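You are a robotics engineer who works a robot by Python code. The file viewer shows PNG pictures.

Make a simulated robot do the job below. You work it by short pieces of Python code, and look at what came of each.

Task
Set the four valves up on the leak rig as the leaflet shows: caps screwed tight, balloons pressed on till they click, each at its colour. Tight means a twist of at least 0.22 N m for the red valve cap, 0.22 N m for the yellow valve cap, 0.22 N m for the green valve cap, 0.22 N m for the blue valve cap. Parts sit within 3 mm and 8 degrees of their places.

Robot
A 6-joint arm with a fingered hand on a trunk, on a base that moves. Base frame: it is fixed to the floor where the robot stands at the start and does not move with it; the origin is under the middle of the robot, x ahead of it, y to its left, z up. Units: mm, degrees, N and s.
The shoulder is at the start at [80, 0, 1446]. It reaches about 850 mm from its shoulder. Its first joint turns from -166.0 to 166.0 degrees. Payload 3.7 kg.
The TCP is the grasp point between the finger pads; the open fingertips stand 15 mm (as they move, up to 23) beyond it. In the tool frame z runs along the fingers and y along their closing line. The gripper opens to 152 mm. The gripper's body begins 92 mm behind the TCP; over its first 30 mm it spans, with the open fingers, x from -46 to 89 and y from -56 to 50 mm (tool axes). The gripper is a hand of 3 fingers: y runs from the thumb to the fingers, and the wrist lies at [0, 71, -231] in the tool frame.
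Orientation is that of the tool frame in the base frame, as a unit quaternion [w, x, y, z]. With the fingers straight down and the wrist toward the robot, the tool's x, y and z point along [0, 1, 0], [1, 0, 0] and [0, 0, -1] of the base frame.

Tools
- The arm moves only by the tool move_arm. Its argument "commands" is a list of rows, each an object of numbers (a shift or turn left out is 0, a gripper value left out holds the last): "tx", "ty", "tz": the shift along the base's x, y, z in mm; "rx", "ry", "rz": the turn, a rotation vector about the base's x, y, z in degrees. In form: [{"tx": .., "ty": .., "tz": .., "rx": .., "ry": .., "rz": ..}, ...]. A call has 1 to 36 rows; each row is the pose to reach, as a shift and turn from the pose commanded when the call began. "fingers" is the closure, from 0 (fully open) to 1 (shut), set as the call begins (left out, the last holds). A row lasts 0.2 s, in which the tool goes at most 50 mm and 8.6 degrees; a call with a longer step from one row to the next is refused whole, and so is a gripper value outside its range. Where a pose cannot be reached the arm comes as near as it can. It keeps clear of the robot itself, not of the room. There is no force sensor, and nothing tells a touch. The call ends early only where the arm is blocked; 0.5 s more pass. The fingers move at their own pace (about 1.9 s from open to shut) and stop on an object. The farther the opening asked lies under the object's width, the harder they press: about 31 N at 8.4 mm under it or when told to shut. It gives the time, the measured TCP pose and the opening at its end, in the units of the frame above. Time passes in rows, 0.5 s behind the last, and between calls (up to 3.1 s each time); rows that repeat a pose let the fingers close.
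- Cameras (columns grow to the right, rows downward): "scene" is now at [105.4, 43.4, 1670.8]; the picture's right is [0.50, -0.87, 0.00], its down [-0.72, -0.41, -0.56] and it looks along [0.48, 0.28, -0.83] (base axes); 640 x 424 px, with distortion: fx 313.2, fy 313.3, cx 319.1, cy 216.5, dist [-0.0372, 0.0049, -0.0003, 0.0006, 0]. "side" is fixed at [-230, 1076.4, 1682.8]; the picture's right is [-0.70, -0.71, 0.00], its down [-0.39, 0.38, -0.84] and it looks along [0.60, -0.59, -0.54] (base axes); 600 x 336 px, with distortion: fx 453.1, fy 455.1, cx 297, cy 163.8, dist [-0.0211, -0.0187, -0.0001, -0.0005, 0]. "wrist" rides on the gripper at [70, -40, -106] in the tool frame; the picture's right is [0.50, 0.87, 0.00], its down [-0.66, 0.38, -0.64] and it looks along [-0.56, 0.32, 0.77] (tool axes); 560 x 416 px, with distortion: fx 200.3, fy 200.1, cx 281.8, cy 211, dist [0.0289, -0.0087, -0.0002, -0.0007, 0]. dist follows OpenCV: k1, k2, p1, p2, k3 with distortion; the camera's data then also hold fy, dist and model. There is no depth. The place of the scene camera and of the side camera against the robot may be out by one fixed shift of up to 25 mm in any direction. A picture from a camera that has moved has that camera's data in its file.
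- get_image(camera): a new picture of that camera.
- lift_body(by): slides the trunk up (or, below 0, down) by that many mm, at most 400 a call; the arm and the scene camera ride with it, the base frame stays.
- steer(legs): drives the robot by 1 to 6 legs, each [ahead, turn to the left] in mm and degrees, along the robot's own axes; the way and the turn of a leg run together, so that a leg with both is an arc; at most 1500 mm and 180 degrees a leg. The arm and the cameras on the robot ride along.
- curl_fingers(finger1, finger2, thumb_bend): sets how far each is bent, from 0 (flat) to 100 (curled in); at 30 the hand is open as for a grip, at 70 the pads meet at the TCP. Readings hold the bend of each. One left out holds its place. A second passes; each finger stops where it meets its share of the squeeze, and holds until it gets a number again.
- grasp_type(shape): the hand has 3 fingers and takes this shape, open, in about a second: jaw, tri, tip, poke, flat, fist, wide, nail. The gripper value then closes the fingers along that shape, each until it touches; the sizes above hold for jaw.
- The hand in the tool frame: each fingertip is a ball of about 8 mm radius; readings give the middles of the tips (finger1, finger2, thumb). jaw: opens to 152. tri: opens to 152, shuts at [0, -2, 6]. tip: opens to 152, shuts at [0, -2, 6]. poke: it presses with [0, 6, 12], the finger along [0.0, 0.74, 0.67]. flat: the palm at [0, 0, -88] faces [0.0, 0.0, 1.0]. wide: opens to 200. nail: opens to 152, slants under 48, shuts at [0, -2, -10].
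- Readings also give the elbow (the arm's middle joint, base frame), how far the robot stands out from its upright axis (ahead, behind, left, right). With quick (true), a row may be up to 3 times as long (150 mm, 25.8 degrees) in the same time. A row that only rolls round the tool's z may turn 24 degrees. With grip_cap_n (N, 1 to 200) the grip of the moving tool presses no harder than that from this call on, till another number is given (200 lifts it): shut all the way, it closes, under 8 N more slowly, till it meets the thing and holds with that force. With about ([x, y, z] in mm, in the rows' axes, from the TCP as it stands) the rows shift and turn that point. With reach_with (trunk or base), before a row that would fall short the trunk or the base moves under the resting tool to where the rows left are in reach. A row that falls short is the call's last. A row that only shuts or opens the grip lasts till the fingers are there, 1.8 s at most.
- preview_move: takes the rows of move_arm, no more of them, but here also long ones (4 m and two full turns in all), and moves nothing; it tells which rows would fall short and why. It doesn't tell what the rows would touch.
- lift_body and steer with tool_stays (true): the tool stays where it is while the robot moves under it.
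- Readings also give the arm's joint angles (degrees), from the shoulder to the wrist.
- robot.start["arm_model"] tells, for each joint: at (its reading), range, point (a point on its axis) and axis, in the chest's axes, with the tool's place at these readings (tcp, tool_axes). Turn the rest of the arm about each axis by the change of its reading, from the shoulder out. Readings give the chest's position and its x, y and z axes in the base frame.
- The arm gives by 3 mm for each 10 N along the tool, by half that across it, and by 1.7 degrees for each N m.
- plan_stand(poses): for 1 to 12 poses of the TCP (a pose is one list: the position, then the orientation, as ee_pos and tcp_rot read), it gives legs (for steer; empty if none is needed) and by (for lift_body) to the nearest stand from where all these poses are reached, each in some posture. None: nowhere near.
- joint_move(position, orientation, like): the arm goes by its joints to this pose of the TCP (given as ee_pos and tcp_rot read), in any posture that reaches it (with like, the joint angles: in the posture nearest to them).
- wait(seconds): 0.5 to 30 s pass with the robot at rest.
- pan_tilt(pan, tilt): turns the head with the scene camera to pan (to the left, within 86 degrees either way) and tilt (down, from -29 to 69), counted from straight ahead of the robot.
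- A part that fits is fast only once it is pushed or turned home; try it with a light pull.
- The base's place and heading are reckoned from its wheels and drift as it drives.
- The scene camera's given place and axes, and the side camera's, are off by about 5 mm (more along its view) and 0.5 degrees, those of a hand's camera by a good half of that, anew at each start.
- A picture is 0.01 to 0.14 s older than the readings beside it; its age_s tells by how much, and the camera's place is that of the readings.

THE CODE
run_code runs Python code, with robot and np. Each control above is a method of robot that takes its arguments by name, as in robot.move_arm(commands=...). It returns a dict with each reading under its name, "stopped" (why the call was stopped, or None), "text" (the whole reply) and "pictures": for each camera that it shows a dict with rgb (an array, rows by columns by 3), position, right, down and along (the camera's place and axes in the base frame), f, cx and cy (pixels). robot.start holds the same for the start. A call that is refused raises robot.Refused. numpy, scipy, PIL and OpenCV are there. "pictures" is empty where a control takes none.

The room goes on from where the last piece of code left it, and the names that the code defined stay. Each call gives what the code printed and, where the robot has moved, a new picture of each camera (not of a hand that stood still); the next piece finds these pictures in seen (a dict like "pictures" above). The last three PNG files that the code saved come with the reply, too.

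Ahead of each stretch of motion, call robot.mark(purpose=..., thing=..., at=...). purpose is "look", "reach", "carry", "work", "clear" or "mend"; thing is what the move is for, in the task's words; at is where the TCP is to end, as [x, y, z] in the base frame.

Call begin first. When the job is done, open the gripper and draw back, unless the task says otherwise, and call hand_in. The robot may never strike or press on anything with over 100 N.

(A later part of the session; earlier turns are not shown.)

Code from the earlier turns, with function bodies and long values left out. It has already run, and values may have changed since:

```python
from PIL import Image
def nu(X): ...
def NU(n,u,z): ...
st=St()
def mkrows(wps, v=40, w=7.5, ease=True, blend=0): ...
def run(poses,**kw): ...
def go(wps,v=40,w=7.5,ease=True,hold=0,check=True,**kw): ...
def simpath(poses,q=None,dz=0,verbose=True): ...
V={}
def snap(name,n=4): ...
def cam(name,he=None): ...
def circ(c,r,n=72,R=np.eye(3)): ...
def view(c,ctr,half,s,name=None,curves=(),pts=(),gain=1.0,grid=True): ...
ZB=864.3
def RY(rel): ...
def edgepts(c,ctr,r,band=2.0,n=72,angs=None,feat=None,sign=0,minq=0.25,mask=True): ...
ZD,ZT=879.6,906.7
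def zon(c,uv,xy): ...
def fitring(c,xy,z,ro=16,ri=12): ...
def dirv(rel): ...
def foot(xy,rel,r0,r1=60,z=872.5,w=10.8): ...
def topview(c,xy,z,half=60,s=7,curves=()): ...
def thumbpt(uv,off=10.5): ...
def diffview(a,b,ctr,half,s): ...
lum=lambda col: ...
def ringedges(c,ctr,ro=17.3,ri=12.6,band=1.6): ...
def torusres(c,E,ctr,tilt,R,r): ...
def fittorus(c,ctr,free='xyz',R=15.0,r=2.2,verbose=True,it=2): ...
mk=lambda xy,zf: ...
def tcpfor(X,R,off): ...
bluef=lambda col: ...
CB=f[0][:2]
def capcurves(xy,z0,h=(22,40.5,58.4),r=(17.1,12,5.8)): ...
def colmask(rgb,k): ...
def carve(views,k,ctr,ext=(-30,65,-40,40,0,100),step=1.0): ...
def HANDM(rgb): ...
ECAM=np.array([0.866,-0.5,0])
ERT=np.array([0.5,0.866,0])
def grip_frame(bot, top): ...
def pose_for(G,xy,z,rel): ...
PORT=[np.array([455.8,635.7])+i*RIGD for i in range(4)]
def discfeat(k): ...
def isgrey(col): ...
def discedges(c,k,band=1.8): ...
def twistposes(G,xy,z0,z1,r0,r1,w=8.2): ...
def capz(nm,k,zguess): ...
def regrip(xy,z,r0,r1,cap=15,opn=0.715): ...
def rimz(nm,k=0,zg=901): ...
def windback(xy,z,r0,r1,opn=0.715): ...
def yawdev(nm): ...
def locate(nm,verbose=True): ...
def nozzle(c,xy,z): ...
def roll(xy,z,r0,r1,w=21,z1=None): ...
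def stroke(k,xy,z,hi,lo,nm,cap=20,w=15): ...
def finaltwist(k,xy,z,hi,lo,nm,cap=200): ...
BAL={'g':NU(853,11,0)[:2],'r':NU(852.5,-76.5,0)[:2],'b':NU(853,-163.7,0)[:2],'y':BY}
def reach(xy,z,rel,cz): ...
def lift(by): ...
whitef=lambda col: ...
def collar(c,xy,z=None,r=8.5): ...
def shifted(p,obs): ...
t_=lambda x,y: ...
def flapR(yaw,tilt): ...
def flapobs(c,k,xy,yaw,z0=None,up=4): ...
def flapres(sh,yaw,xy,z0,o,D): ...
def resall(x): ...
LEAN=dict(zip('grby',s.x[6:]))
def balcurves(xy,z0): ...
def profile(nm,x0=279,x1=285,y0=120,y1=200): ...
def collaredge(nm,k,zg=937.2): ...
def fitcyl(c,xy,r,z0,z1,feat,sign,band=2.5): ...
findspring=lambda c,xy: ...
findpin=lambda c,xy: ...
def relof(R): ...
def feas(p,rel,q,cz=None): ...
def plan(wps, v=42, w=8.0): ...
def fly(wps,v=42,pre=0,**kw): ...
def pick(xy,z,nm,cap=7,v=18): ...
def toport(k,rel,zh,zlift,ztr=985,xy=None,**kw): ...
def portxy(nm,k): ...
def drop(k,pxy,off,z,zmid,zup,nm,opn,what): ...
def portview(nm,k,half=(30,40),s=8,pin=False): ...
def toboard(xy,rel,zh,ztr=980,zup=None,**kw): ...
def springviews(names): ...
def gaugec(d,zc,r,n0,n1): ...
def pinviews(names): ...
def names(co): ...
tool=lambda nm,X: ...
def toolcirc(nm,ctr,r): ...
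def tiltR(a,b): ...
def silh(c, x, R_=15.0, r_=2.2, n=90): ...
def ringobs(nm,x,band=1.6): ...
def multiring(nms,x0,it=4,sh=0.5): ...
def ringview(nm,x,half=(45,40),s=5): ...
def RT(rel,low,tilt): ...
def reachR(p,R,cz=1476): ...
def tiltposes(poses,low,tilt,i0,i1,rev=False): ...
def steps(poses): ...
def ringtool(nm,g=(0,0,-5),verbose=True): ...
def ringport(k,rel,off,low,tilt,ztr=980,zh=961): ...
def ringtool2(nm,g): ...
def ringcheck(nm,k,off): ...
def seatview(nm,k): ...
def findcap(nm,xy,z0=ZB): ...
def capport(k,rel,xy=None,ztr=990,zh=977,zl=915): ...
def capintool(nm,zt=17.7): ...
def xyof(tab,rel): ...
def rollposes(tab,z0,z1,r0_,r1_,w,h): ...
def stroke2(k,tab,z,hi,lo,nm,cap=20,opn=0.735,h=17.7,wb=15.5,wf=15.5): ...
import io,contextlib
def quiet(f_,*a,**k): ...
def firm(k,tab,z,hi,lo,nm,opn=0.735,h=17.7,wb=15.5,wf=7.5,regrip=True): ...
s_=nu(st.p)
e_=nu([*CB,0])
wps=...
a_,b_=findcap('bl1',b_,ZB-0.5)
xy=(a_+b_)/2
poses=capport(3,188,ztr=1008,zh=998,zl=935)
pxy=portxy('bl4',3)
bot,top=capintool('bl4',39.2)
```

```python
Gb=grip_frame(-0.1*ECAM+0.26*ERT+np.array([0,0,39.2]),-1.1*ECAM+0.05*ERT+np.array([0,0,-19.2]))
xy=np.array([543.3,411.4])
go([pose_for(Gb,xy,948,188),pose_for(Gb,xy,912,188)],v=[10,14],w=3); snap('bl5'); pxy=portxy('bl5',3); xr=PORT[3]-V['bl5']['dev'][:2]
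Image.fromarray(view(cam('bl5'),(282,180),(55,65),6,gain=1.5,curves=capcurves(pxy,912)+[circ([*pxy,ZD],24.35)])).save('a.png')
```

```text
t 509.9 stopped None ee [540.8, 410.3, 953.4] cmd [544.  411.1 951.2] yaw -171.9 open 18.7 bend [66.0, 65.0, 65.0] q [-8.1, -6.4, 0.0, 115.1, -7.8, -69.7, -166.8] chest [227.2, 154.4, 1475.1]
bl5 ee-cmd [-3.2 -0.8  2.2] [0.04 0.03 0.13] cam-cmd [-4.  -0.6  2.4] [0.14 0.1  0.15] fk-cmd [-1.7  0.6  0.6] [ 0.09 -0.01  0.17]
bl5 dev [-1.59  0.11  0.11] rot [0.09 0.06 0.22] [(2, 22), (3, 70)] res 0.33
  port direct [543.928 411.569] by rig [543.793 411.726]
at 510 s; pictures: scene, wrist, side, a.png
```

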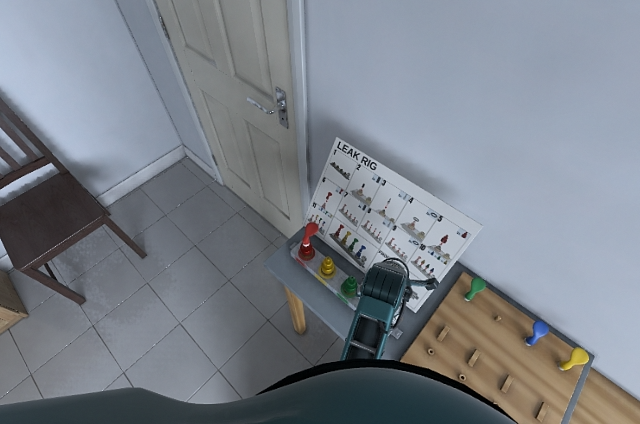

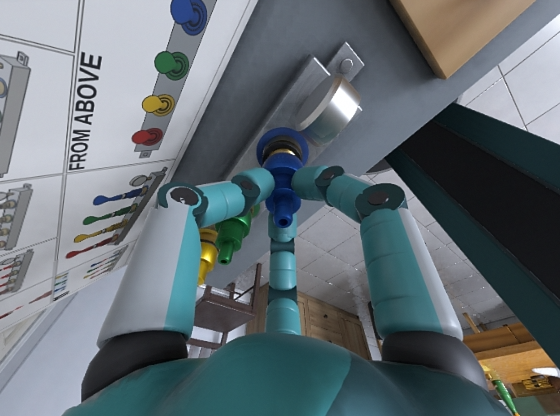

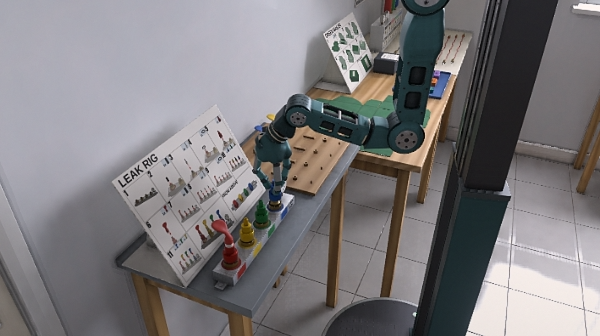

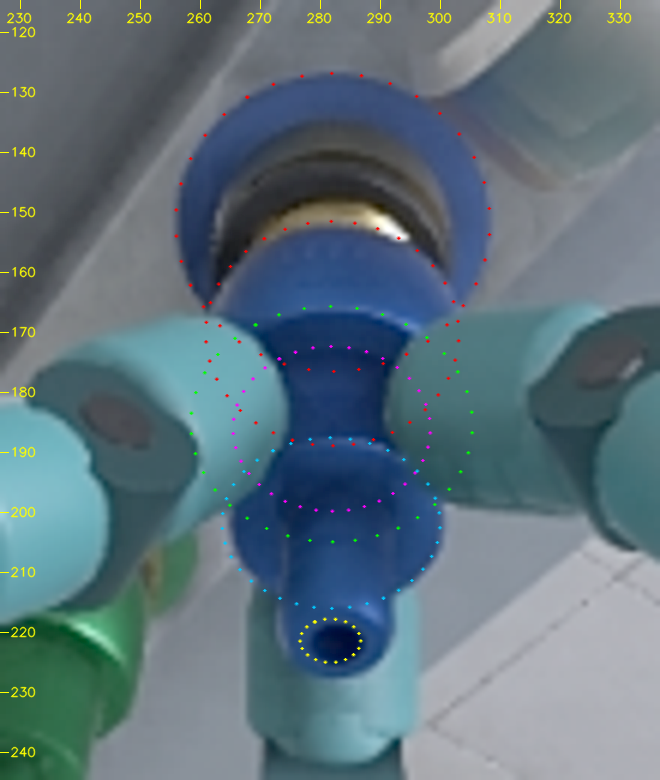

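```python
xyb=(pxy+xr)/2
go([pose_for(Gb,xyb,909,188),pose_for(Gb,xyb,899.7,188)],v=4); snap('bl6'); zz=capz('bl6',3,901.6)
x,c=locate('bl6',False)
Image.fromarray(view(c,(282,180),(55,65),6,gain=1.5,curves=capcurves(PORT[3],901.7)+[circ([*PORT[3],ZD],24.35)])).save('a.png')
if 900.8<zz<902.5:
    TB={188:xyb.copy(),104:np.array([542.6,410.6])}
    robot.mark(purpose='work',thing='screw the blue valve cap tight',at=[float(PORT[3][0]),float(PORT[3][1]),915.])
    n_=11; poses=[pose_for(Gb,xyof(TB,188-84*(i+1)/n_),899.7-0.35*(i+1)/n_,188-84*(i+1)/n_) for i in range(n_)]
    bad,Q=simpath(poses); assert not bad
    run(poses); st.rel=104; snap('bl7'); zz=capz('bl7',3,901.3); print('yawdev',yawdev('bl7'))
```

```text
t 511.4 stopped None ee [541.7, 410.5, 942.7] cmd [544.6 411.4 938.9] yaw -171.9 open 18.8 bend [66.0, 65.0, 65.0] q [-8.1, -6.7, 0.0, 112.9, -7.9, -67.2, -166.4] chest [227.1, 154.1, 1475.1]
bl6 ee-cmd [-2.9 -0.9  3.8] [ 0.14 -0.02  0.13] cam-cmd [-4.6 -0.7  2.7] [ 0.21 -0.05  0.06] fk-cmd [-2.2  0.7  1.6] [0.15 0.   0.16]
bl6 dev [-1.62  0.09  1.36] rot [ 0.17 -0.04  0.48] [(2, 28), (3, 59)] res 0.34
  nozzle px [282.7 222.4] r 0.09 cap bottom z 901.37 miss 0.35
bad [] min [ -18.   -6.    0.   98.  -41. -111. -157.] max [-10.   6.   0. 112. -14. -69. -86.] end [ -18.    6.    0.   98.  -41. -111.  -86.]
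t 514.3 stopped None ee [539.1, 408.4, 941.2] cmd [542.4 409.8 938.5] yaw 103.9 open 19.0 bend [66.0, 65.0, 65.0] q [-18.3, 5.8, 0.0, 98.6, -41.3, -111.0, -85.7] chest [227.0, 153.6, 1476.0]
bl7 ee-cmd [-3.3 -1.4  2.7] [ 0.09 -0.32 -0.09] cam-cmd [-3.9 -1.   2.8] [ 0.07 -0.19 -0.02] fk-cmd [-1.9  0.5  1.7] [ 0.03 -0.19  0.1 ]
bl7 dev [-0.21  0.98  1.04] rot [ 0.08 -0.26  0.35] [(2, 29), (3, 67)] res 0.32
  nozzle px [283.  222.9] r 0.1 cap bottom z 901.00 miss 0.2
yawdev -0.05
at 514 s; pictures: scene, wrist, side, a.png
```

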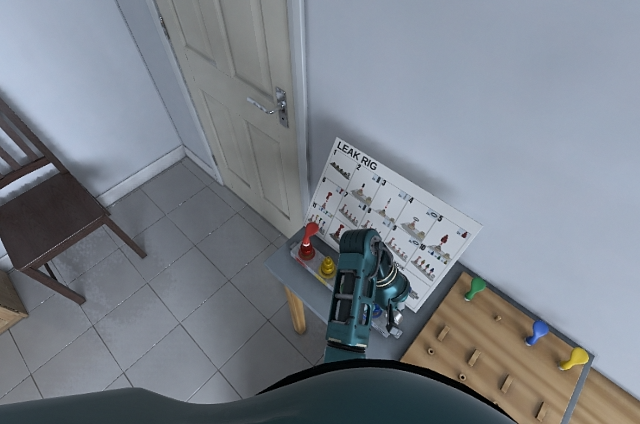

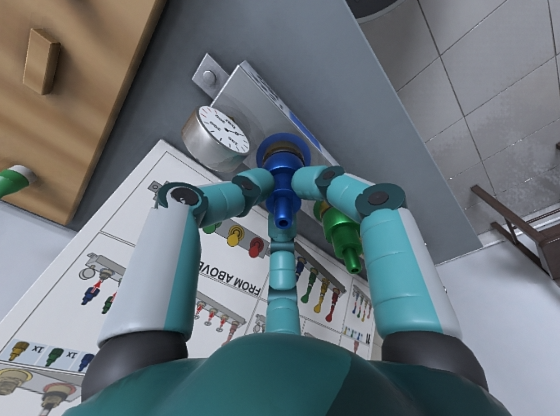

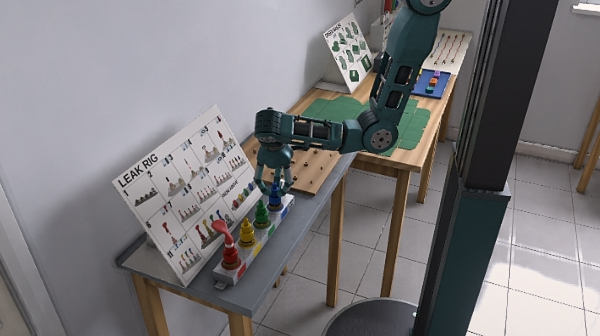

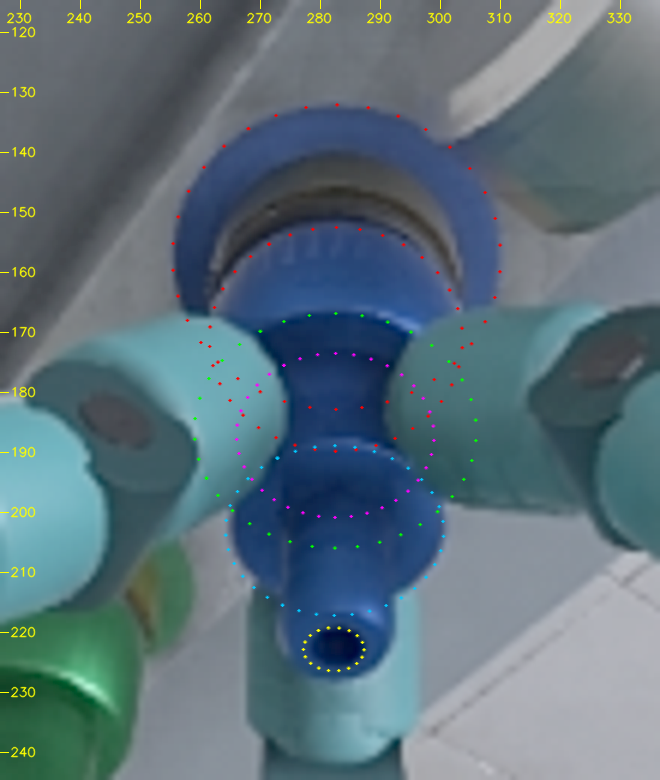

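```python
TB={189:np.array([543.7,411.65]),102:np.array([542.4,410.8])}
for i in range(8,13):
    zp=zz; zz=quiet(stroke2,3,TB,zz-0.1,189,102,f'bl{i}',opn=0.795,h=39.2,wb=18,wf=17.5)
    if (yawdev(f'bl{i}')>0.2 and zp-zz<0.25) or yawdev(f'bl{i}')>0.4 or abs(zp-zz-0.36)>0.3: break
```

```text
bl8 dev [ 0.21  0.29 -0.09] rot [-0.35 -0.28  0.06] [(2, 30), (3, 66)] res 0.32
  nozzle px [283.7 221.9] r 0.09 cap bottom z 901.18 miss 0.3
== open 30.9 YAWDEV -0.22 cap z 901.18
at 519 s; pictures: scene, wrist, side
```

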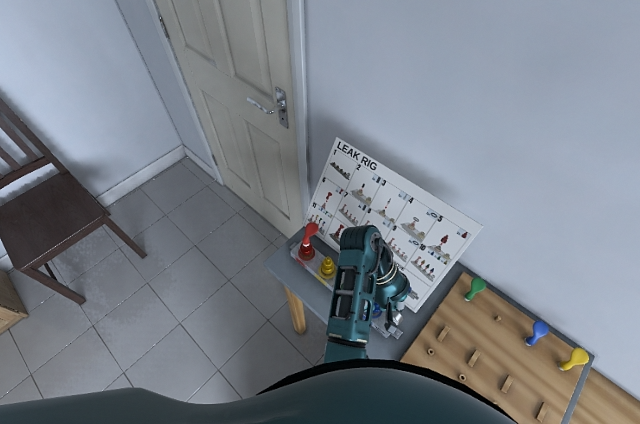

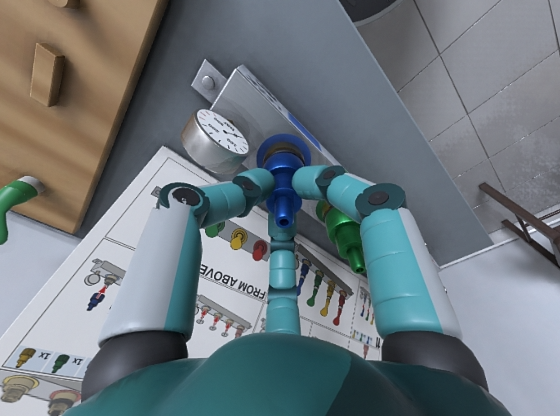

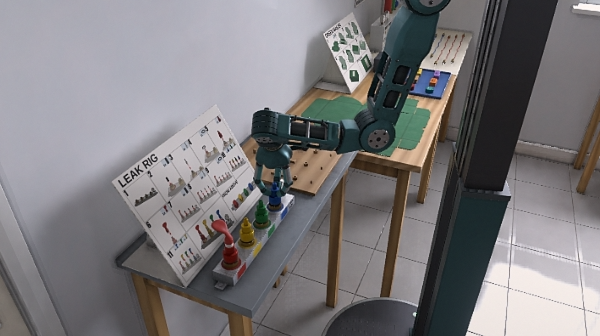

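```python
def stroke3(k,tab,z,hi,lo,nm,press,cap=20,opn=0.795,h=39.2,wb=18,wf=17.5):
    p_=np.array([*xyof(tab,st.rel),z+h]);sink=1.5*(hi-lo)/360
    run([(p_,RY(st.rel))]*2+rollposes(tab,z,z,st.rel,hi,wb,h),fingers=opn); snap(nm+'o'); zo=capz(nm+'o',k,z)
    run([(st.p,st.R)]*2,fingers=1.0,grip_cap_n=cap)
    run(rollposes(tab,z-press,z-sink-press,hi,lo,wf,h)); st.rel=lo
    snap(nm); zz=capz(nm,k,z-sink); print('== free z',round(zo,2),'YAWDEV',yawdev(nm),'cap z',round(zz,2)); return zz
zz=quiet(stroke3,3,TB,901.0,189,102,'bl9',1.3)
```

```text
bl9o dev [-1.43 -1.06 -0.07] rot [-0.03  0.02  0.26] [(2, 41), (3, 48)] res 0.31
  nozzle px [281.  221.5] r 0.07 cap bottom z 901.05 miss 0.3
bl9 dev [-0.93 -0.29  0.2 ] rot [-0.05  0.14  0.27] [(2, 30), (3, 65)] res 0.34
  nozzle px [282.5 223.6] r 0.1 cap bottom z 900.65 miss 0.2
== free z 901.05 YAWDEV -0.12 cap z 900.65
at 525 s; pictures: scene, wrist, side
```

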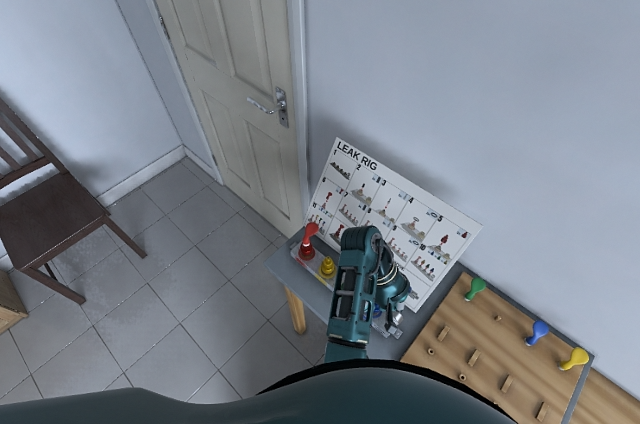

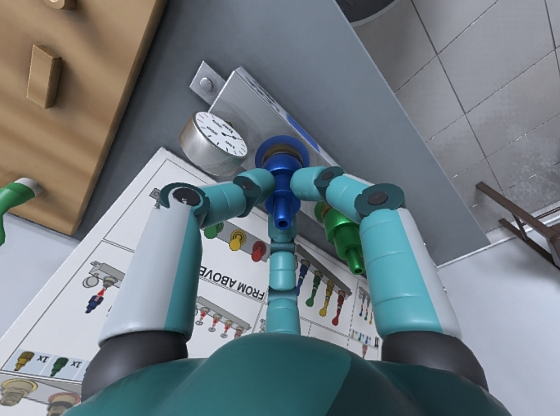

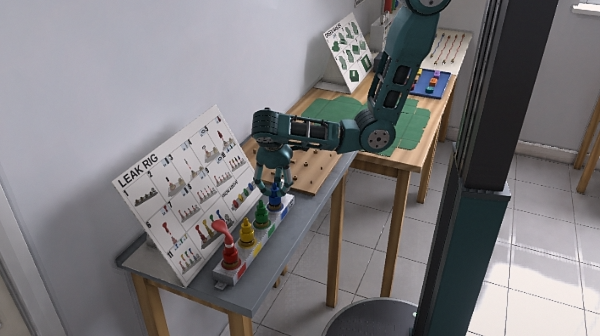

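```python
for i in range(10,19):
    zp=zz; zz=quiet(stroke2,3,TB,zz-0.2,189,102,f'bl{i}',opn=0.795,h=39.2,wb=18,wf=17.5)
    if (yawdev(f'bl{i}')>0.2 and zp-zz<0.25) or yawdev(f'bl{i}')>0.4 or abs(zp-zz-0.36)>0.4 or zz<897.45: break
```

```text
bl10 dev [-0.55 -0.01 -0.54] rot [0.33 0.06 0.54] [(2, 29), (3, 66)] res 0.33
  nozzle px [283.1 222.8] r 0.05 cap bottom z 900.25 miss 0.25
== open 32.0 YAWDEV 0.1 cap z 900.25
bl11 dev [-0.06 -0.27 -0.8 ] rot [-0.   -0.31  0.12] [(2, 29), (3, 66)] res 0.33
  nozzle px [283.6 223.3] r 0.08 cap bottom z 900.06 miss 0.16
== open 32.3 YAWDEV -0.11 cap z 900.06
bl12 dev [-1.16 -0.32 -0.18] rot [ 0.04 -0.26  0.57] [(2, 30), (3, 65)] res 0.32
  nozzle px [282.3 222.9] r 0.07 cap bottom z 899.58 miss 0.37
== open 30.8 YAWDEV 0.32 cap z 899.58
bl13 dev [-0.23  0.26  0.81] rot [-0.1  -0.17  0.28] [(2, 30), (3, 65)] res 0.32
  nozzle px [283.2 221.5] r 0.09 cap bottom z 899.85 miss 0.31
== open 30.6 YAWDEV -0.05 cap z 899.85
at 550 s; pictures: scene, wrist, side
```

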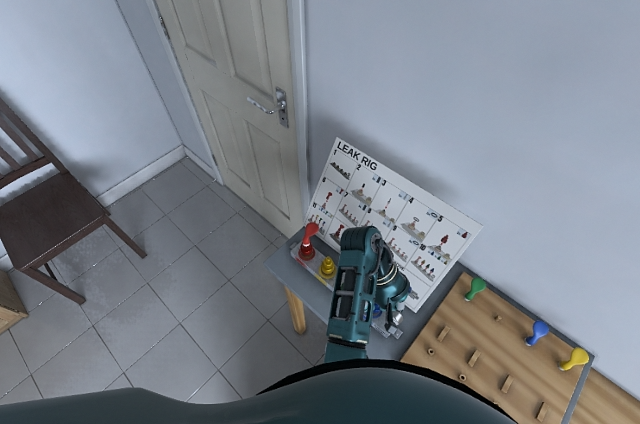

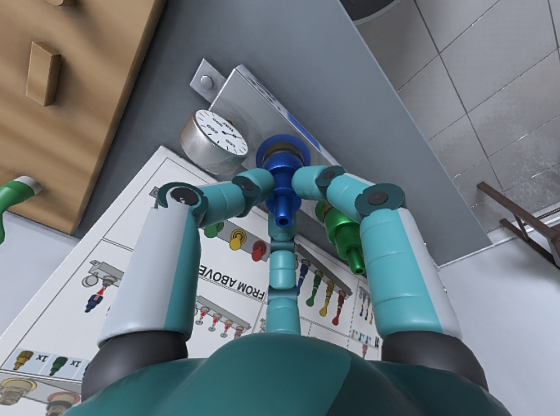

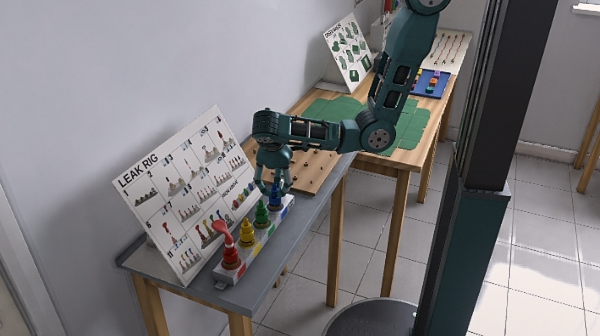

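```python
def rimcheck(nm,k,zg):
    with contextlib.redirect_stdout(io.StringIO()): x,c=locate(nm)
    d=c['position'][:2]-PORT[k]; a0=np.degrees(np.arctan2(d[1],d[0])); out=[]
    for z,rr,ft,sg in ((zg,17.1,lambda col:col[...,2]-col[...,0],-1),(zg+40.5,12,lum,1)):
        E=edgepts(c,[*PORT[k],z],rr,2.0,angs=a0+np.arange(-24,25,2),feat=ft,sign=sg,mask=False,minq=0)
        r_=np.median(np.hypot(*(E[:,:2]-PORT[k]).T)); sl=(np.linalg.norm(d)-rr)/(c['position'][2]-z)
        out.append(round(float(zg-(r_-rr)/sl),2))
    return out
for i,zg in zip(range(7,14),(901.4,901,900.65,900.3,899.9,899.6,899.3)): print(i,zg,rimcheck(f'bl{i}',3,zg))
Image.fromarray(np.hstack([view(cam(nm),(282,185),(30,55),6,gain=1.6) for nm in ('bl9','bl11','bl12','bl13')])).save('a.png')
```

```text
7 901.4 [899.9, 901.83]
8 901 [899.63, 901.76]
9 900.65 [899.31, 901.54]
10 900.3 [898.75, 900.89]
11 899.9 [898.35, 900.64]
12 899.6 [898.05, 900.19]
13 899.3 [898.16, 900.67]
at 550 s; pictures: a.png
```

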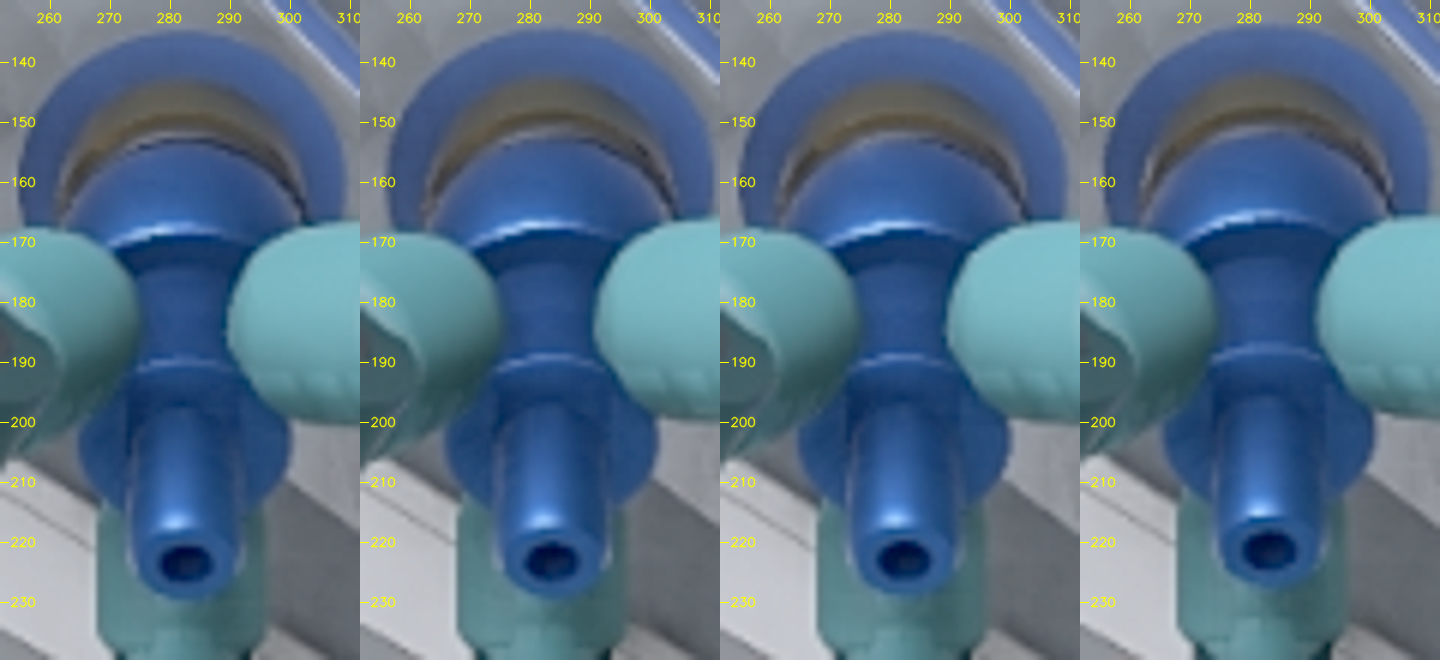

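```python
L_=st.log[-19:]
for a,b in zip(L_,L_[1:]): print(b['t'],'dt %.1f'%(b['t']-a['t']),b['ee_pos'],b['opening'],np.hypot(*np.array(b['fingertips'])[:,:2].T).round(1),b['joint angles'][6])
from scipy.ndimage import map_coordinates as mc
import matplotlib
```

```text
516.2 dt 1.9 [541.0, 411.0, 942.4] 30.9 [24.  24.  24.7] -167.0
517.8 dt 1.6 [541.5, 410.0, 940.1] 16.9 [15.3 18.9 15.2] -166.8
519.2 dt 1.4 [538.2, 408.4, 939.6] 17.2 [15.3 18.9 15.3] -84.4
522.6 dt 3.4 [540.7, 408.8, 940.9] 31.2 [24.4 24.2 23.9] -167.0
523.9 dt 1.3 [541.3, 409.7, 941.1] 17.7 [15.1 18.7 15.6] -167.0
525.4 dt 1.5 [537.4, 409.3, 940.7] 18.6 [14.7 18.7 14.1] -84.6
527.3 dt 1.9 [541.5, 409.9, 942.0] 32.0 [24.  25.1 23.8] -166.9
529.8 dt 2.5 [541.5, 410.2, 939.9] 18.4 [16.6 18.2 15.1] -166.7
531.3 dt 1.5 [538.7, 408.3, 939.9] 18.2 [15.7 18.2 15.1] -84.8
534.5 dt 3.2 [541.3, 410.0, 940.1] 32.3 [24.2 24.3 24.4] -166.3
536.2 dt 1.7 [541.8, 411.3, 940.0] 18.9 [16.6 18.6 14.1] -166.4
537.7 dt 1.5 [539.3, 408.4, 939.9] 19.3 [16.6 18.6 14.2] -84.3
540.5 dt 2.8 [541.3, 410.1, 941.2] 30.8 [23.3 23.8 23.4] -167.1
542.6 dt 2.1 [542.0, 409.1, 939.4] 18.9 [15.5 20.3 15.4] -167.0
544.1 dt 1.5 [538.8, 407.8, 939.0] 18.7 [15.5 20.3 15.4] -84.6
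546.9 dt 2.8 [541.9, 410.9, 941.7] 30.6 [24.8 24.1 23.7] -166.7
548.2 dt 1.3 [541.3, 409.3, 940.1] 18.8 [16.1 17.6 14.5] -166.8
549.7 dt 1.5 [539.1, 410.2, 939.1] 18.4 [16.1 17.6 14.5] -84.4
Traceback (most recent call last):
  File "code177", line 4, in <module>
    import matplotlib
ModuleNotFoundError: No module named 'matplotlib'
at 550 s; pictures: none, as the robot has not moved
```

```python
def stroke4(k,tab,z,hi,lo,nm,cap=20,opn=0.795,h=39.2,wb=18,wf=17.5):
    sink=1.5*(hi-lo)/360
    run([(st.p,st.R)]*2+rollposes(tab,z,z,st.rel,hi,wb,h),fingers=opn); snap(nm+'o'); zo=capz(nm+'o',k,z)
    run([(st.p,st.R)]*2,fingers=1.0,grip_cap_n=cap)
    run(rollposes(tab,z,z-sink,hi,lo,wf,h)); st.rel=lo
    snap(nm); zz=capz(nm,k,z-sink); print('== free z',round(zo,2),'YAWDEV',yawdev(nm),'cap z',round(zz,2)); return zo,zz
ze=899.2
for i in range(14,18):
    zo,zz=quiet(stroke4,3,TB,ze-0.1,189,102,f'bl{i}'); ze=0.5*(ze-0.36)+0.25*(zo-0.36)+0.25*zz
    if yawdev(f'bl{i}')>0.4 or abs(zz-ze)>0.6: break
print(ze)
```

```text
bl14o dev [-1.09 -0.43 -0.44] rot [0.21 0.12 0.11] [(2, 44), (3, 48)] res 0.28
  nozzle px [281.8 221.6] r 0.09 cap bottom z 898.83 miss 0.08
bl14 dev [-1.01  0.01  0.03] rot [ 0.04 -0.07  0.48] [(2, 30), (3, 65)] res 0.33
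  nozzle px [282.3 222.7] r 0.1 cap bottom z 899.26 miss 0.3
== free z 898.83 YAWDEV 0.1 cap z 899.26
bl15o dev [-0.95  0.54 -0.56] rot [ 0.02 -0.02  0.26] [(2, 44), (3, 48)] res 0.32
  nozzle px [283.5 221.5] r 0.1 cap bottom z 898.69 miss 0.18
bl15 dev [-0.05 -0.24 -0.49] rot [ 0.11  0.   -0.12] [(2, 30), (3, 63)] res 0.31
  nozzle px [283.7 222.8] r 0.05 cap bottom z 898.63 miss 0.12
== free z 898.69 YAWDEV -0.46 cap z 898.63
bl16o dev [-0.86 -0.11 -0.02] rot [-0.   -0.36  0.21] [(2, 44), (3, 46)] res 0.32
  nozzle px [282.8 221.5] r 0.06 cap bottom z 898.52 miss 0.31
bl16 dev [-0.28 -0.05 -0.74] rot [-0.   -0.15  0.01] [(2, 31), (3, 63)] res 0.31
  nozzle px [283.2 222.7] r 0.07 cap bottom z 898.09 miss 0.19
== free z 898.52 YAWDEV -0.37 cap z 898.09
bl17o dev [-1.01  0.1  -0.02] rot [0.13 0.03 0.3 ] [(2, 44), (3, 48)] res 0.32
  nozzle px [283.  220.6] r 0.09 cap bottom z 897.49 miss 0.29
bl17 dev [-0.45  0.21  0.12] rot [-0.11 -0.16  0.33] [(2, 30), (3, 64)] res 0.35
  nozzle px [282.8 221.8] r 0.05 cap bottom z 897.98 miss 0.27
== free z 897.49 YAWDEV -0.01 cap z 897.98
897.6593418195841
at 574 s; pictures: scene, wrist, side
```

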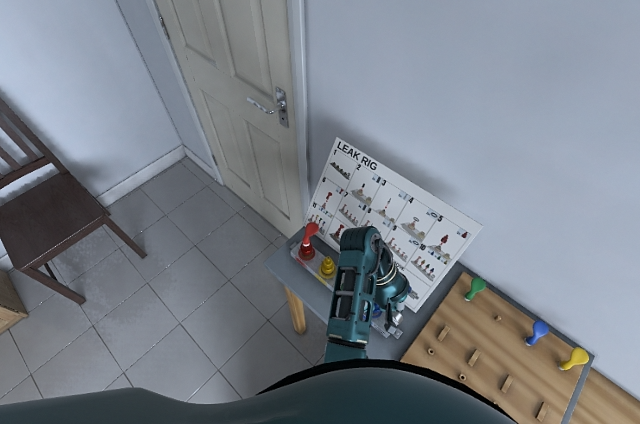

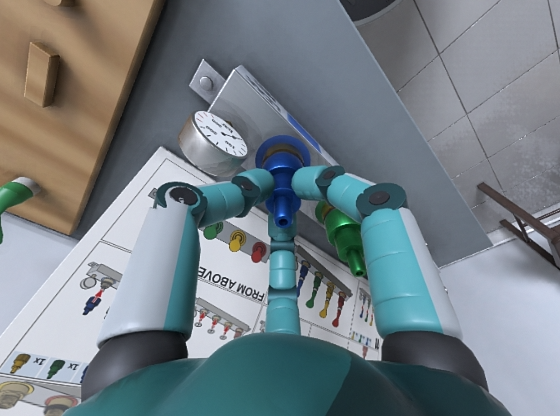

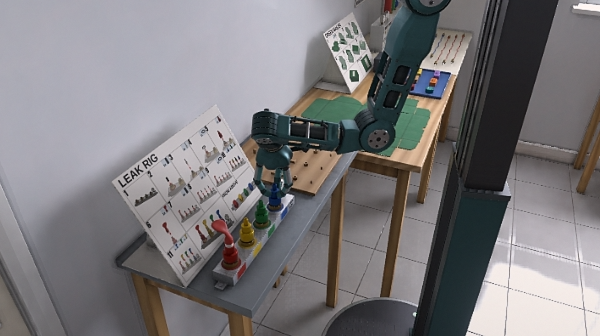

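```python
zo,zz=quiet(stroke4,3,TB,897.6,189,102,'bl18')
def firm2(k,tab,z,hi,lo,nm,opn,h,wb=18,wf=9,h0=None):
    run([(st.p,st.R)]*2+rollposes(tab,z,z,st.rel,hi,wb,h),fingers=opn)
    run([(st.p,st.R)]*2,fingers=1.0,grip_cap_n=200); snap(nm+'a'); za=capz(nm+'a',k,z); print('== before: yaw',yawdev(nm+'a'),V[nm+'a']['dev'][5].round(2),'z',round(za,2),'open',st.last['opening'])
    run(rollposes(tab,z,z-1.5*(hi-lo)/360,hi,lo,wf,h)); st.rel=lo
    snap(nm); zz=capz(nm,k,z); print('== after: yaw',yawdev(nm),V[nm]['dev'][5].round(2),'z',round(zz,2),'open',st.last['opening'],st.last['fingertips']); return zz
if yawdev('bl18')<0.45: zz=quiet(firm2,3,TB,897.3,189,108,'bl19',0.795,39.2,wf=10.2)
```

```text
bl18o dev [-0.84 -0.24 -0.53] rot [-0.15  0.06  0.28] [(2, 47), (3, 46)] res 0.3
  nozzle px [282.8 221.9] r 0.1 cap bottom z 897.42 miss 0.29
bl18 dev [-0.57 -0.06 -0.75] rot [0.24 0.08 0.47] [(2, 33), (3, 64)] res 0.31
  nozzle px [282.9 222.7] r 0.05 cap bottom z 897.08 miss 0.19
== free z 897.42 YAWDEV 0.2 cap z 897.08
bl19a dev [-0.13  0.22 -0.24] rot [ 0.06 -0.16  0.45] [(2, 30), (3, 55)] res 0.33
  nozzle px [283.8 221.8] r 0.09 cap bottom z 896.91 miss 0.28
== before: yaw 0.16 0.45 z 896.91 open 18.5
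bl19 dev [3.31 1.03 0.3 ] rot [ 0.15 -0.06  1.01] [(2, 38), (3, 61)] res 0.33
  nozzle px [288.7 218.8] r 0.09 cap bottom z 897.07 miss 0.41
== after: yaw 0.71 1.01 z 897.07 open 18.6 [[16.2, 8.7, 6.2], [-12.6, 7.7, 4.6], [0.3, -13.2, 4.7]]
at 587 s; pictures: scene, wrist, side
```

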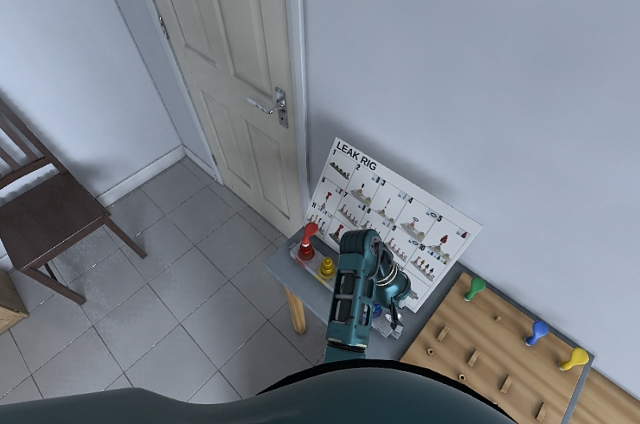

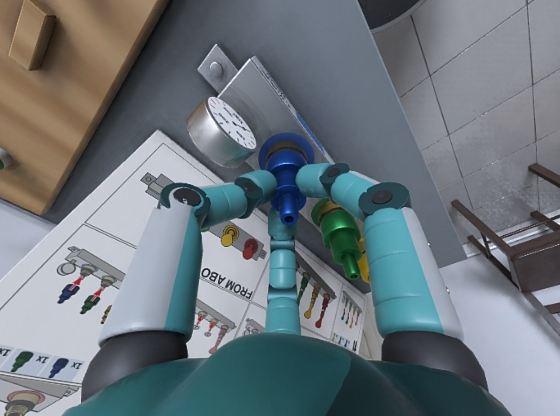

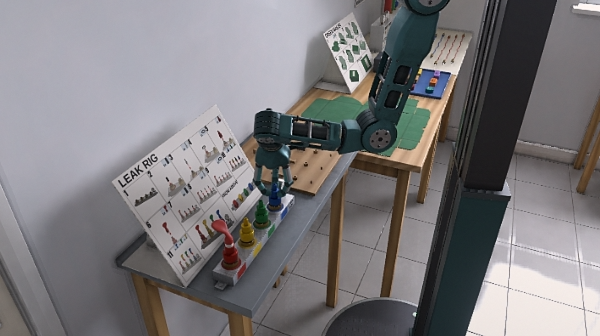

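```python
z=897.1
run([(st.p,st.R)]*2+rollposes(TB,z,z,st.rel,150,15,39.2),fingers=0.795)
P2=[(np.array([*xyof(TB,r_),z+h_]),RY(r_)) for r_,h_ in ((156,39.2),(162,39),(167,34),(168,26),(168,20.5),(168,19))]
run(P2,fingers=0.72); snap('bl20o'); capz('bl20o',3,z); print('yaw open',yawdev('bl20o'),V['bl20o']['dev'][5].round(2))
run([(st.p,st.R)]*2,fingers=1.0,grip_cap_n=200); snap('bl20a'); za=capz('bl20a',3,z); print('== before: yaw',yawdev('bl20a'),V['bl20a']['dev'][5].round(2),st.last['opening'])
run(rollposes(TB,z,z-0.05,168,151,4.3,19)); st.rel=151
snap('bl20'); zz=capz('bl20',3,z); print('== after: yaw',yawdev('bl20'),V['bl20']['dev'][5].round(2),st.last['fingertips'])
```

```text
t 589.9 stopped None ee [541.6, 409.9, 938.3] cmd [543.1 411.3 936.3] yaw 149.8 open 31.1 bend [62.0, 62.0, 62.0] q [-16.8, -2.2, 0.0, 107.5, -33.7, -83.7, -123.2] chest [227.8, 154.2, 1477.3]
t 591.6 stopped None ee [540.9, 410.5, 917.9] cmd [543.4 411.4 916.1] yaw -192.0 open 42.5 bend [59.0, 59.0, 59.0] q [-13.8, -5.2, 0.0, 106.1, -25.1, -69.7, -139.4] chest [227.8, 154.1, 1477.3]
bl20o ee-cmd [-2.5 -0.9  1.8] [-0.01  0.16  0.04] cam-cmd [-4.6 -1.1  1. ] [-0.02  0.18  0.08] fk-cmd [-0.9  0.5  2.3] [-0.03  0.2   0.16]
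bl20o dev [-0.59  0.61 -0.02] rot [-0.01  0.17  0.33] [(0, 27), (1, 34), (2, 45), (3, 30)] res 0.39
  nozzle px [284.1 247.4] r 0.06 cap bottom z 896.98 miss 0.19
yaw open 0.06 0.33
t 592.9 stopped None ee [541.4, 410.9, 918.0] cmd [543.4 411.4 916.1] yaw -192.1 open 29.5 bend [63.0, 62.0, 63.0] q [-13.9, -5.2, 0.0, 106.2, -25.3, -69.8, -139.1] chest [228.1, 154.6, 1477.2]
bl20a ee-cmd [-2.  -0.5  1.9] [-0.01  0.16 -0.12] cam-cmd [-1.9 -1.2  1.7] [-0.03  0.04 -0.14] fk-cmd [-0.8  0.8  2.8] [ 0.04  0.08 -0.05]
bl20a dev [-0.06  0.73  0.58] rot [-0.02  0.1   0.07] [(0, 25), (1, 34), (2, 43), (3, 21)] res 0.35
  nozzle px [285.2 246.9] r 0.01 cap bottom z 897.04 miss 0.35
== before: yaw -0.13 0.07 29.5
t 594.1 stopped None ee [541.1, 412.5, 917.6] cmd [543.1 411.3 916. ] yaw 152.1 open 29.8 bend [63.0, 63.0, 63.0] q [-16.5, -2.6, 0.0, 103.5, -33.3, -79.0, -122.7] chest [229.1, 154.7, 1477.1]
bl20 ee-cmd [-2.   1.2  1.5] [-0.23  0.26  1.15] cam-cmd [-1.1 -0.3  1.4] [-0.11  0.32  0.97] fk-cmd [-0.4  0.6  2.6] [-0.14  0.33  0.95]
bl20 dev [1.03 1.78 0.58] rot [-0.17  0.29  1.21] [(0, 12), (1, 24), (2, 48), (3, 24)] res 0.29
  nozzle px [287.8 245.9] r 0.06 cap bottom z 897.07 miss 0.3
== after: yaw 1.06 1.21 [[19.1, 10.9, 4.6], [-18.4, 10.7, 5.2], [0.4, -19.0, 3.5]]
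at 594 s; pictures: scene, wrist, side
```

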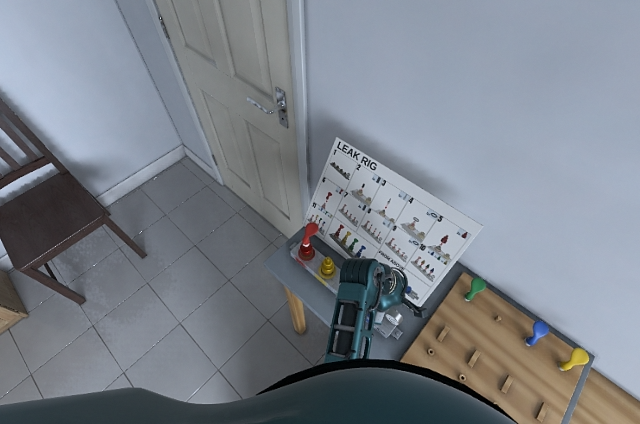

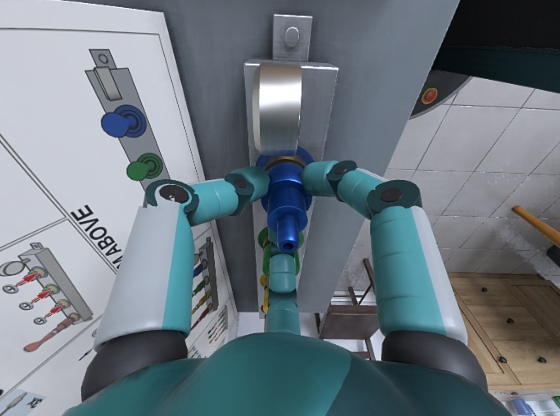

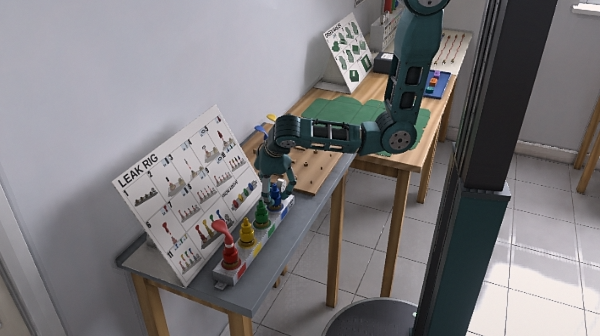

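```python
for nm in [f'b{i}' for i in range(1,11)]:
    v=V[nm]; print(nm,nu(v['p']).round(1),round(relof(v['R']),1),'open',v['open'],'ee',(v['pe']-v['p']).round(1),'dev',v.get('dev',np.zeros(3))[:3].round(1),np.hypot(*v['tips'][:,:2].T).round(1))
print(BAL,LEAN)
for nm_,g_,ln in (('yellow',(852.6,-251),-6),('green',(854,9),10),('blue',(853.8,-162.9),12.6)):
    for cz in (1477,1440,1400,1370,1340):
        print(nm_,cz,[reach(NU(*g_,0)[:2],z_,120+ln,cz) for z_ in (882,950)])
Image.fromarray(np.vstack([np.hstack([V[nm]['rgb'][90:330,140:420] for nm in row]) for row in (('b1','b2','b3','b4','b5'),('b6','b7','b8','b9','b10'))])).save('a.png')
```

```text
b1 [852.5 -76.5 950. ] 105.0 open 42.2 ee [-1.7 -1.1  3.1] dev [0. 0. 0.] [28.2 29.5 28.4]
b2 [853.  -77.4 896. ] 103.7 open 48.1 ee [-1.9 -1.4  1.4] dev [0. 0. 0.] [32.5 33.1 31.5]
b3 [855.8 -77.7 882. ] 103.7 open 29.2 ee [-1.  -0.3  0.4] dev [0. 0. 0.] [20.1 18.5 20.2]
b4 [855.8 -77.7 882. ] 103.7 open 14.0 ee [-1.5 -0.5  0.3] dev [0. 0. 0.] [15.2 17.5 13.9]
b5 [657.9 423.1 982. ] 120.0 open 14.3 ee [-2.5 -1.   0.7] dev [-0.5  0.6 -0.5] [13.2 17.4 12.7]
b6 [658.3 422.8 956. ] 120.0 open 14.2 ee [-3.4 -3.2  3.4] dev [-0.9 -0.3  1.3] [12.1 15.8 12.7]
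b7 [658.3 422.8 951. ] 120.0 open 14.5 ee [-3.6 -1.8  6.1] dev [-0.8 -0.5  4.3] [12.9 15.4 12.7]
b8 [658.3 422.8 958.3] 120.0 open 14.9 ee [-3.6 -2.4 -0.6] dev [-0.9 -0.6 -2. ] [12.9 15.4 12.7]
b9 [658.3 422.8 960. ] 120.0 open 14.7 ee [-3.6 -2.4 -2.1] dev [-0.8 -0.5 -3.5] [13.4 15.4 12.7]
b10 [600.3 422.8 975. ] 135.0 open 49.0 ee [-2.5 -1.2  0.5] dev [0. 0. 0.] [32.5 32.2 33.3]
{'g': array([793.102, 321.656]), 'r': array([823.542, 242.404]), 'b': array([853.757, 163.083]), 'y': array([885.117,  80.694])} {'g': np.float64(10.001831780848816), 'r': np.float64(-16.31020840121211), 'b': np.float64(12.56104542128079), 'y': np.float64(-6.424129269081411)}
yellow 1477 [None, None]
yellow 1440 [None, [42, 53, 0, 28, -30, -50, -130]]
yellow 1400 [None, [42, 49, 0, 44, -26, -62, -137]]
yellow 1370 [[42, 52, 0, 29, -30, -51, -130], [42, 49, 0, 51, -25, -68, -140]]
yellow 1340 [[42, 49, 0, 41, -27, -60, -136], [42, 50, 0, 56, -24, -73, -143]]
green 1477 [[15, 33, 0, 43, -37, -53, -115], [15, 29, 0, 65, -31, -68, -127]]
green 1440 [[15, 30, 0, 57, -33, -62, -123], [15, 29, 0, 73, -30, -75, -131]]
green 1400 [[15, 29, 0, 67, -31, -70, -128], [15, 30, 0, 80, -29, -82, -135]]
green 1370 [[15, 29, 0, 73, -30, -76, -131], [15, 32, 0, 84, -29, -87, -138]]
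green 1340 [[15, 30, 0, 79, -29, -81, -134], [15, 34, 0, 88, -29, -92, -140]]
blue 1477 [None, [35, 37, 0, 50, -20, -52, -148]]
blue 1440 [[35, 40, 0, 38, -23, -43, -143], [35, 36, 0, 60, -18, -60, -151]]
blue 1400 [[35, 37, 0, 53, -20, -54, -149], [35, 37, 0, 68, -17, -68, -154]]
blue 1370 [[35, 36, 0, 60, -18, -61, -151], [35, 38, 0, 72, -16, -74, -156]]
blue 1340 [[35, 37, 0, 66, -17, -67, -153], [35, 39, 0, 76, -16, -79, -157]]
at 594 s; pictures: a.png
```

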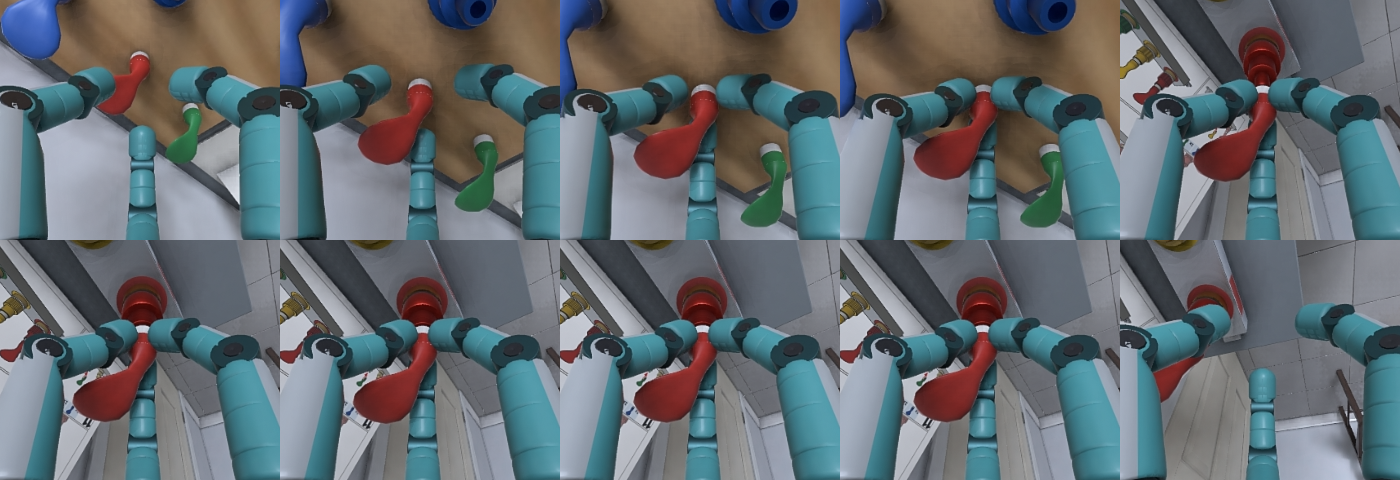

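```python
ims=[]
for nm in ('bl1','bl2'):
    ims.append(topview(cam(nm),NU(860,-160,0)[:2],852,110,3,curves=[np.array([NU(n_,u_,852) for n_ in (880,900,920,940) for u_ in np.arange(-270,-50,4)])]))
Image.fromarray(np.hstack(ims)).save('a.png')
def flapcurve(xy,lean,z0=ZB): return circ([*(np.array(xy)+26*dirv(lean)[:2]),z0+48.7],17.5)
out=[]
for k_,nms in (('y',('y1','u1','q1','o2a')),('b',('bl1','bl2','g1','g2')),('g',('b1','b2','bl1','bl2'))):
    out.append(np.hstack([view(cam(nm),[*(BAL[k_]+12*dirv(LEAN[k_])[:2]),ZB+30],(50,50),3,gain=1.3,curves=balcurves(BAL[k_],ZB)+[flapcurve(BAL[k_],LEAN[k_])]) for nm in nms]))
Image.fromarray(np.vstack(out)).save('b.png')
```

```text
at 594 s; pictures: a.png, b.png
```

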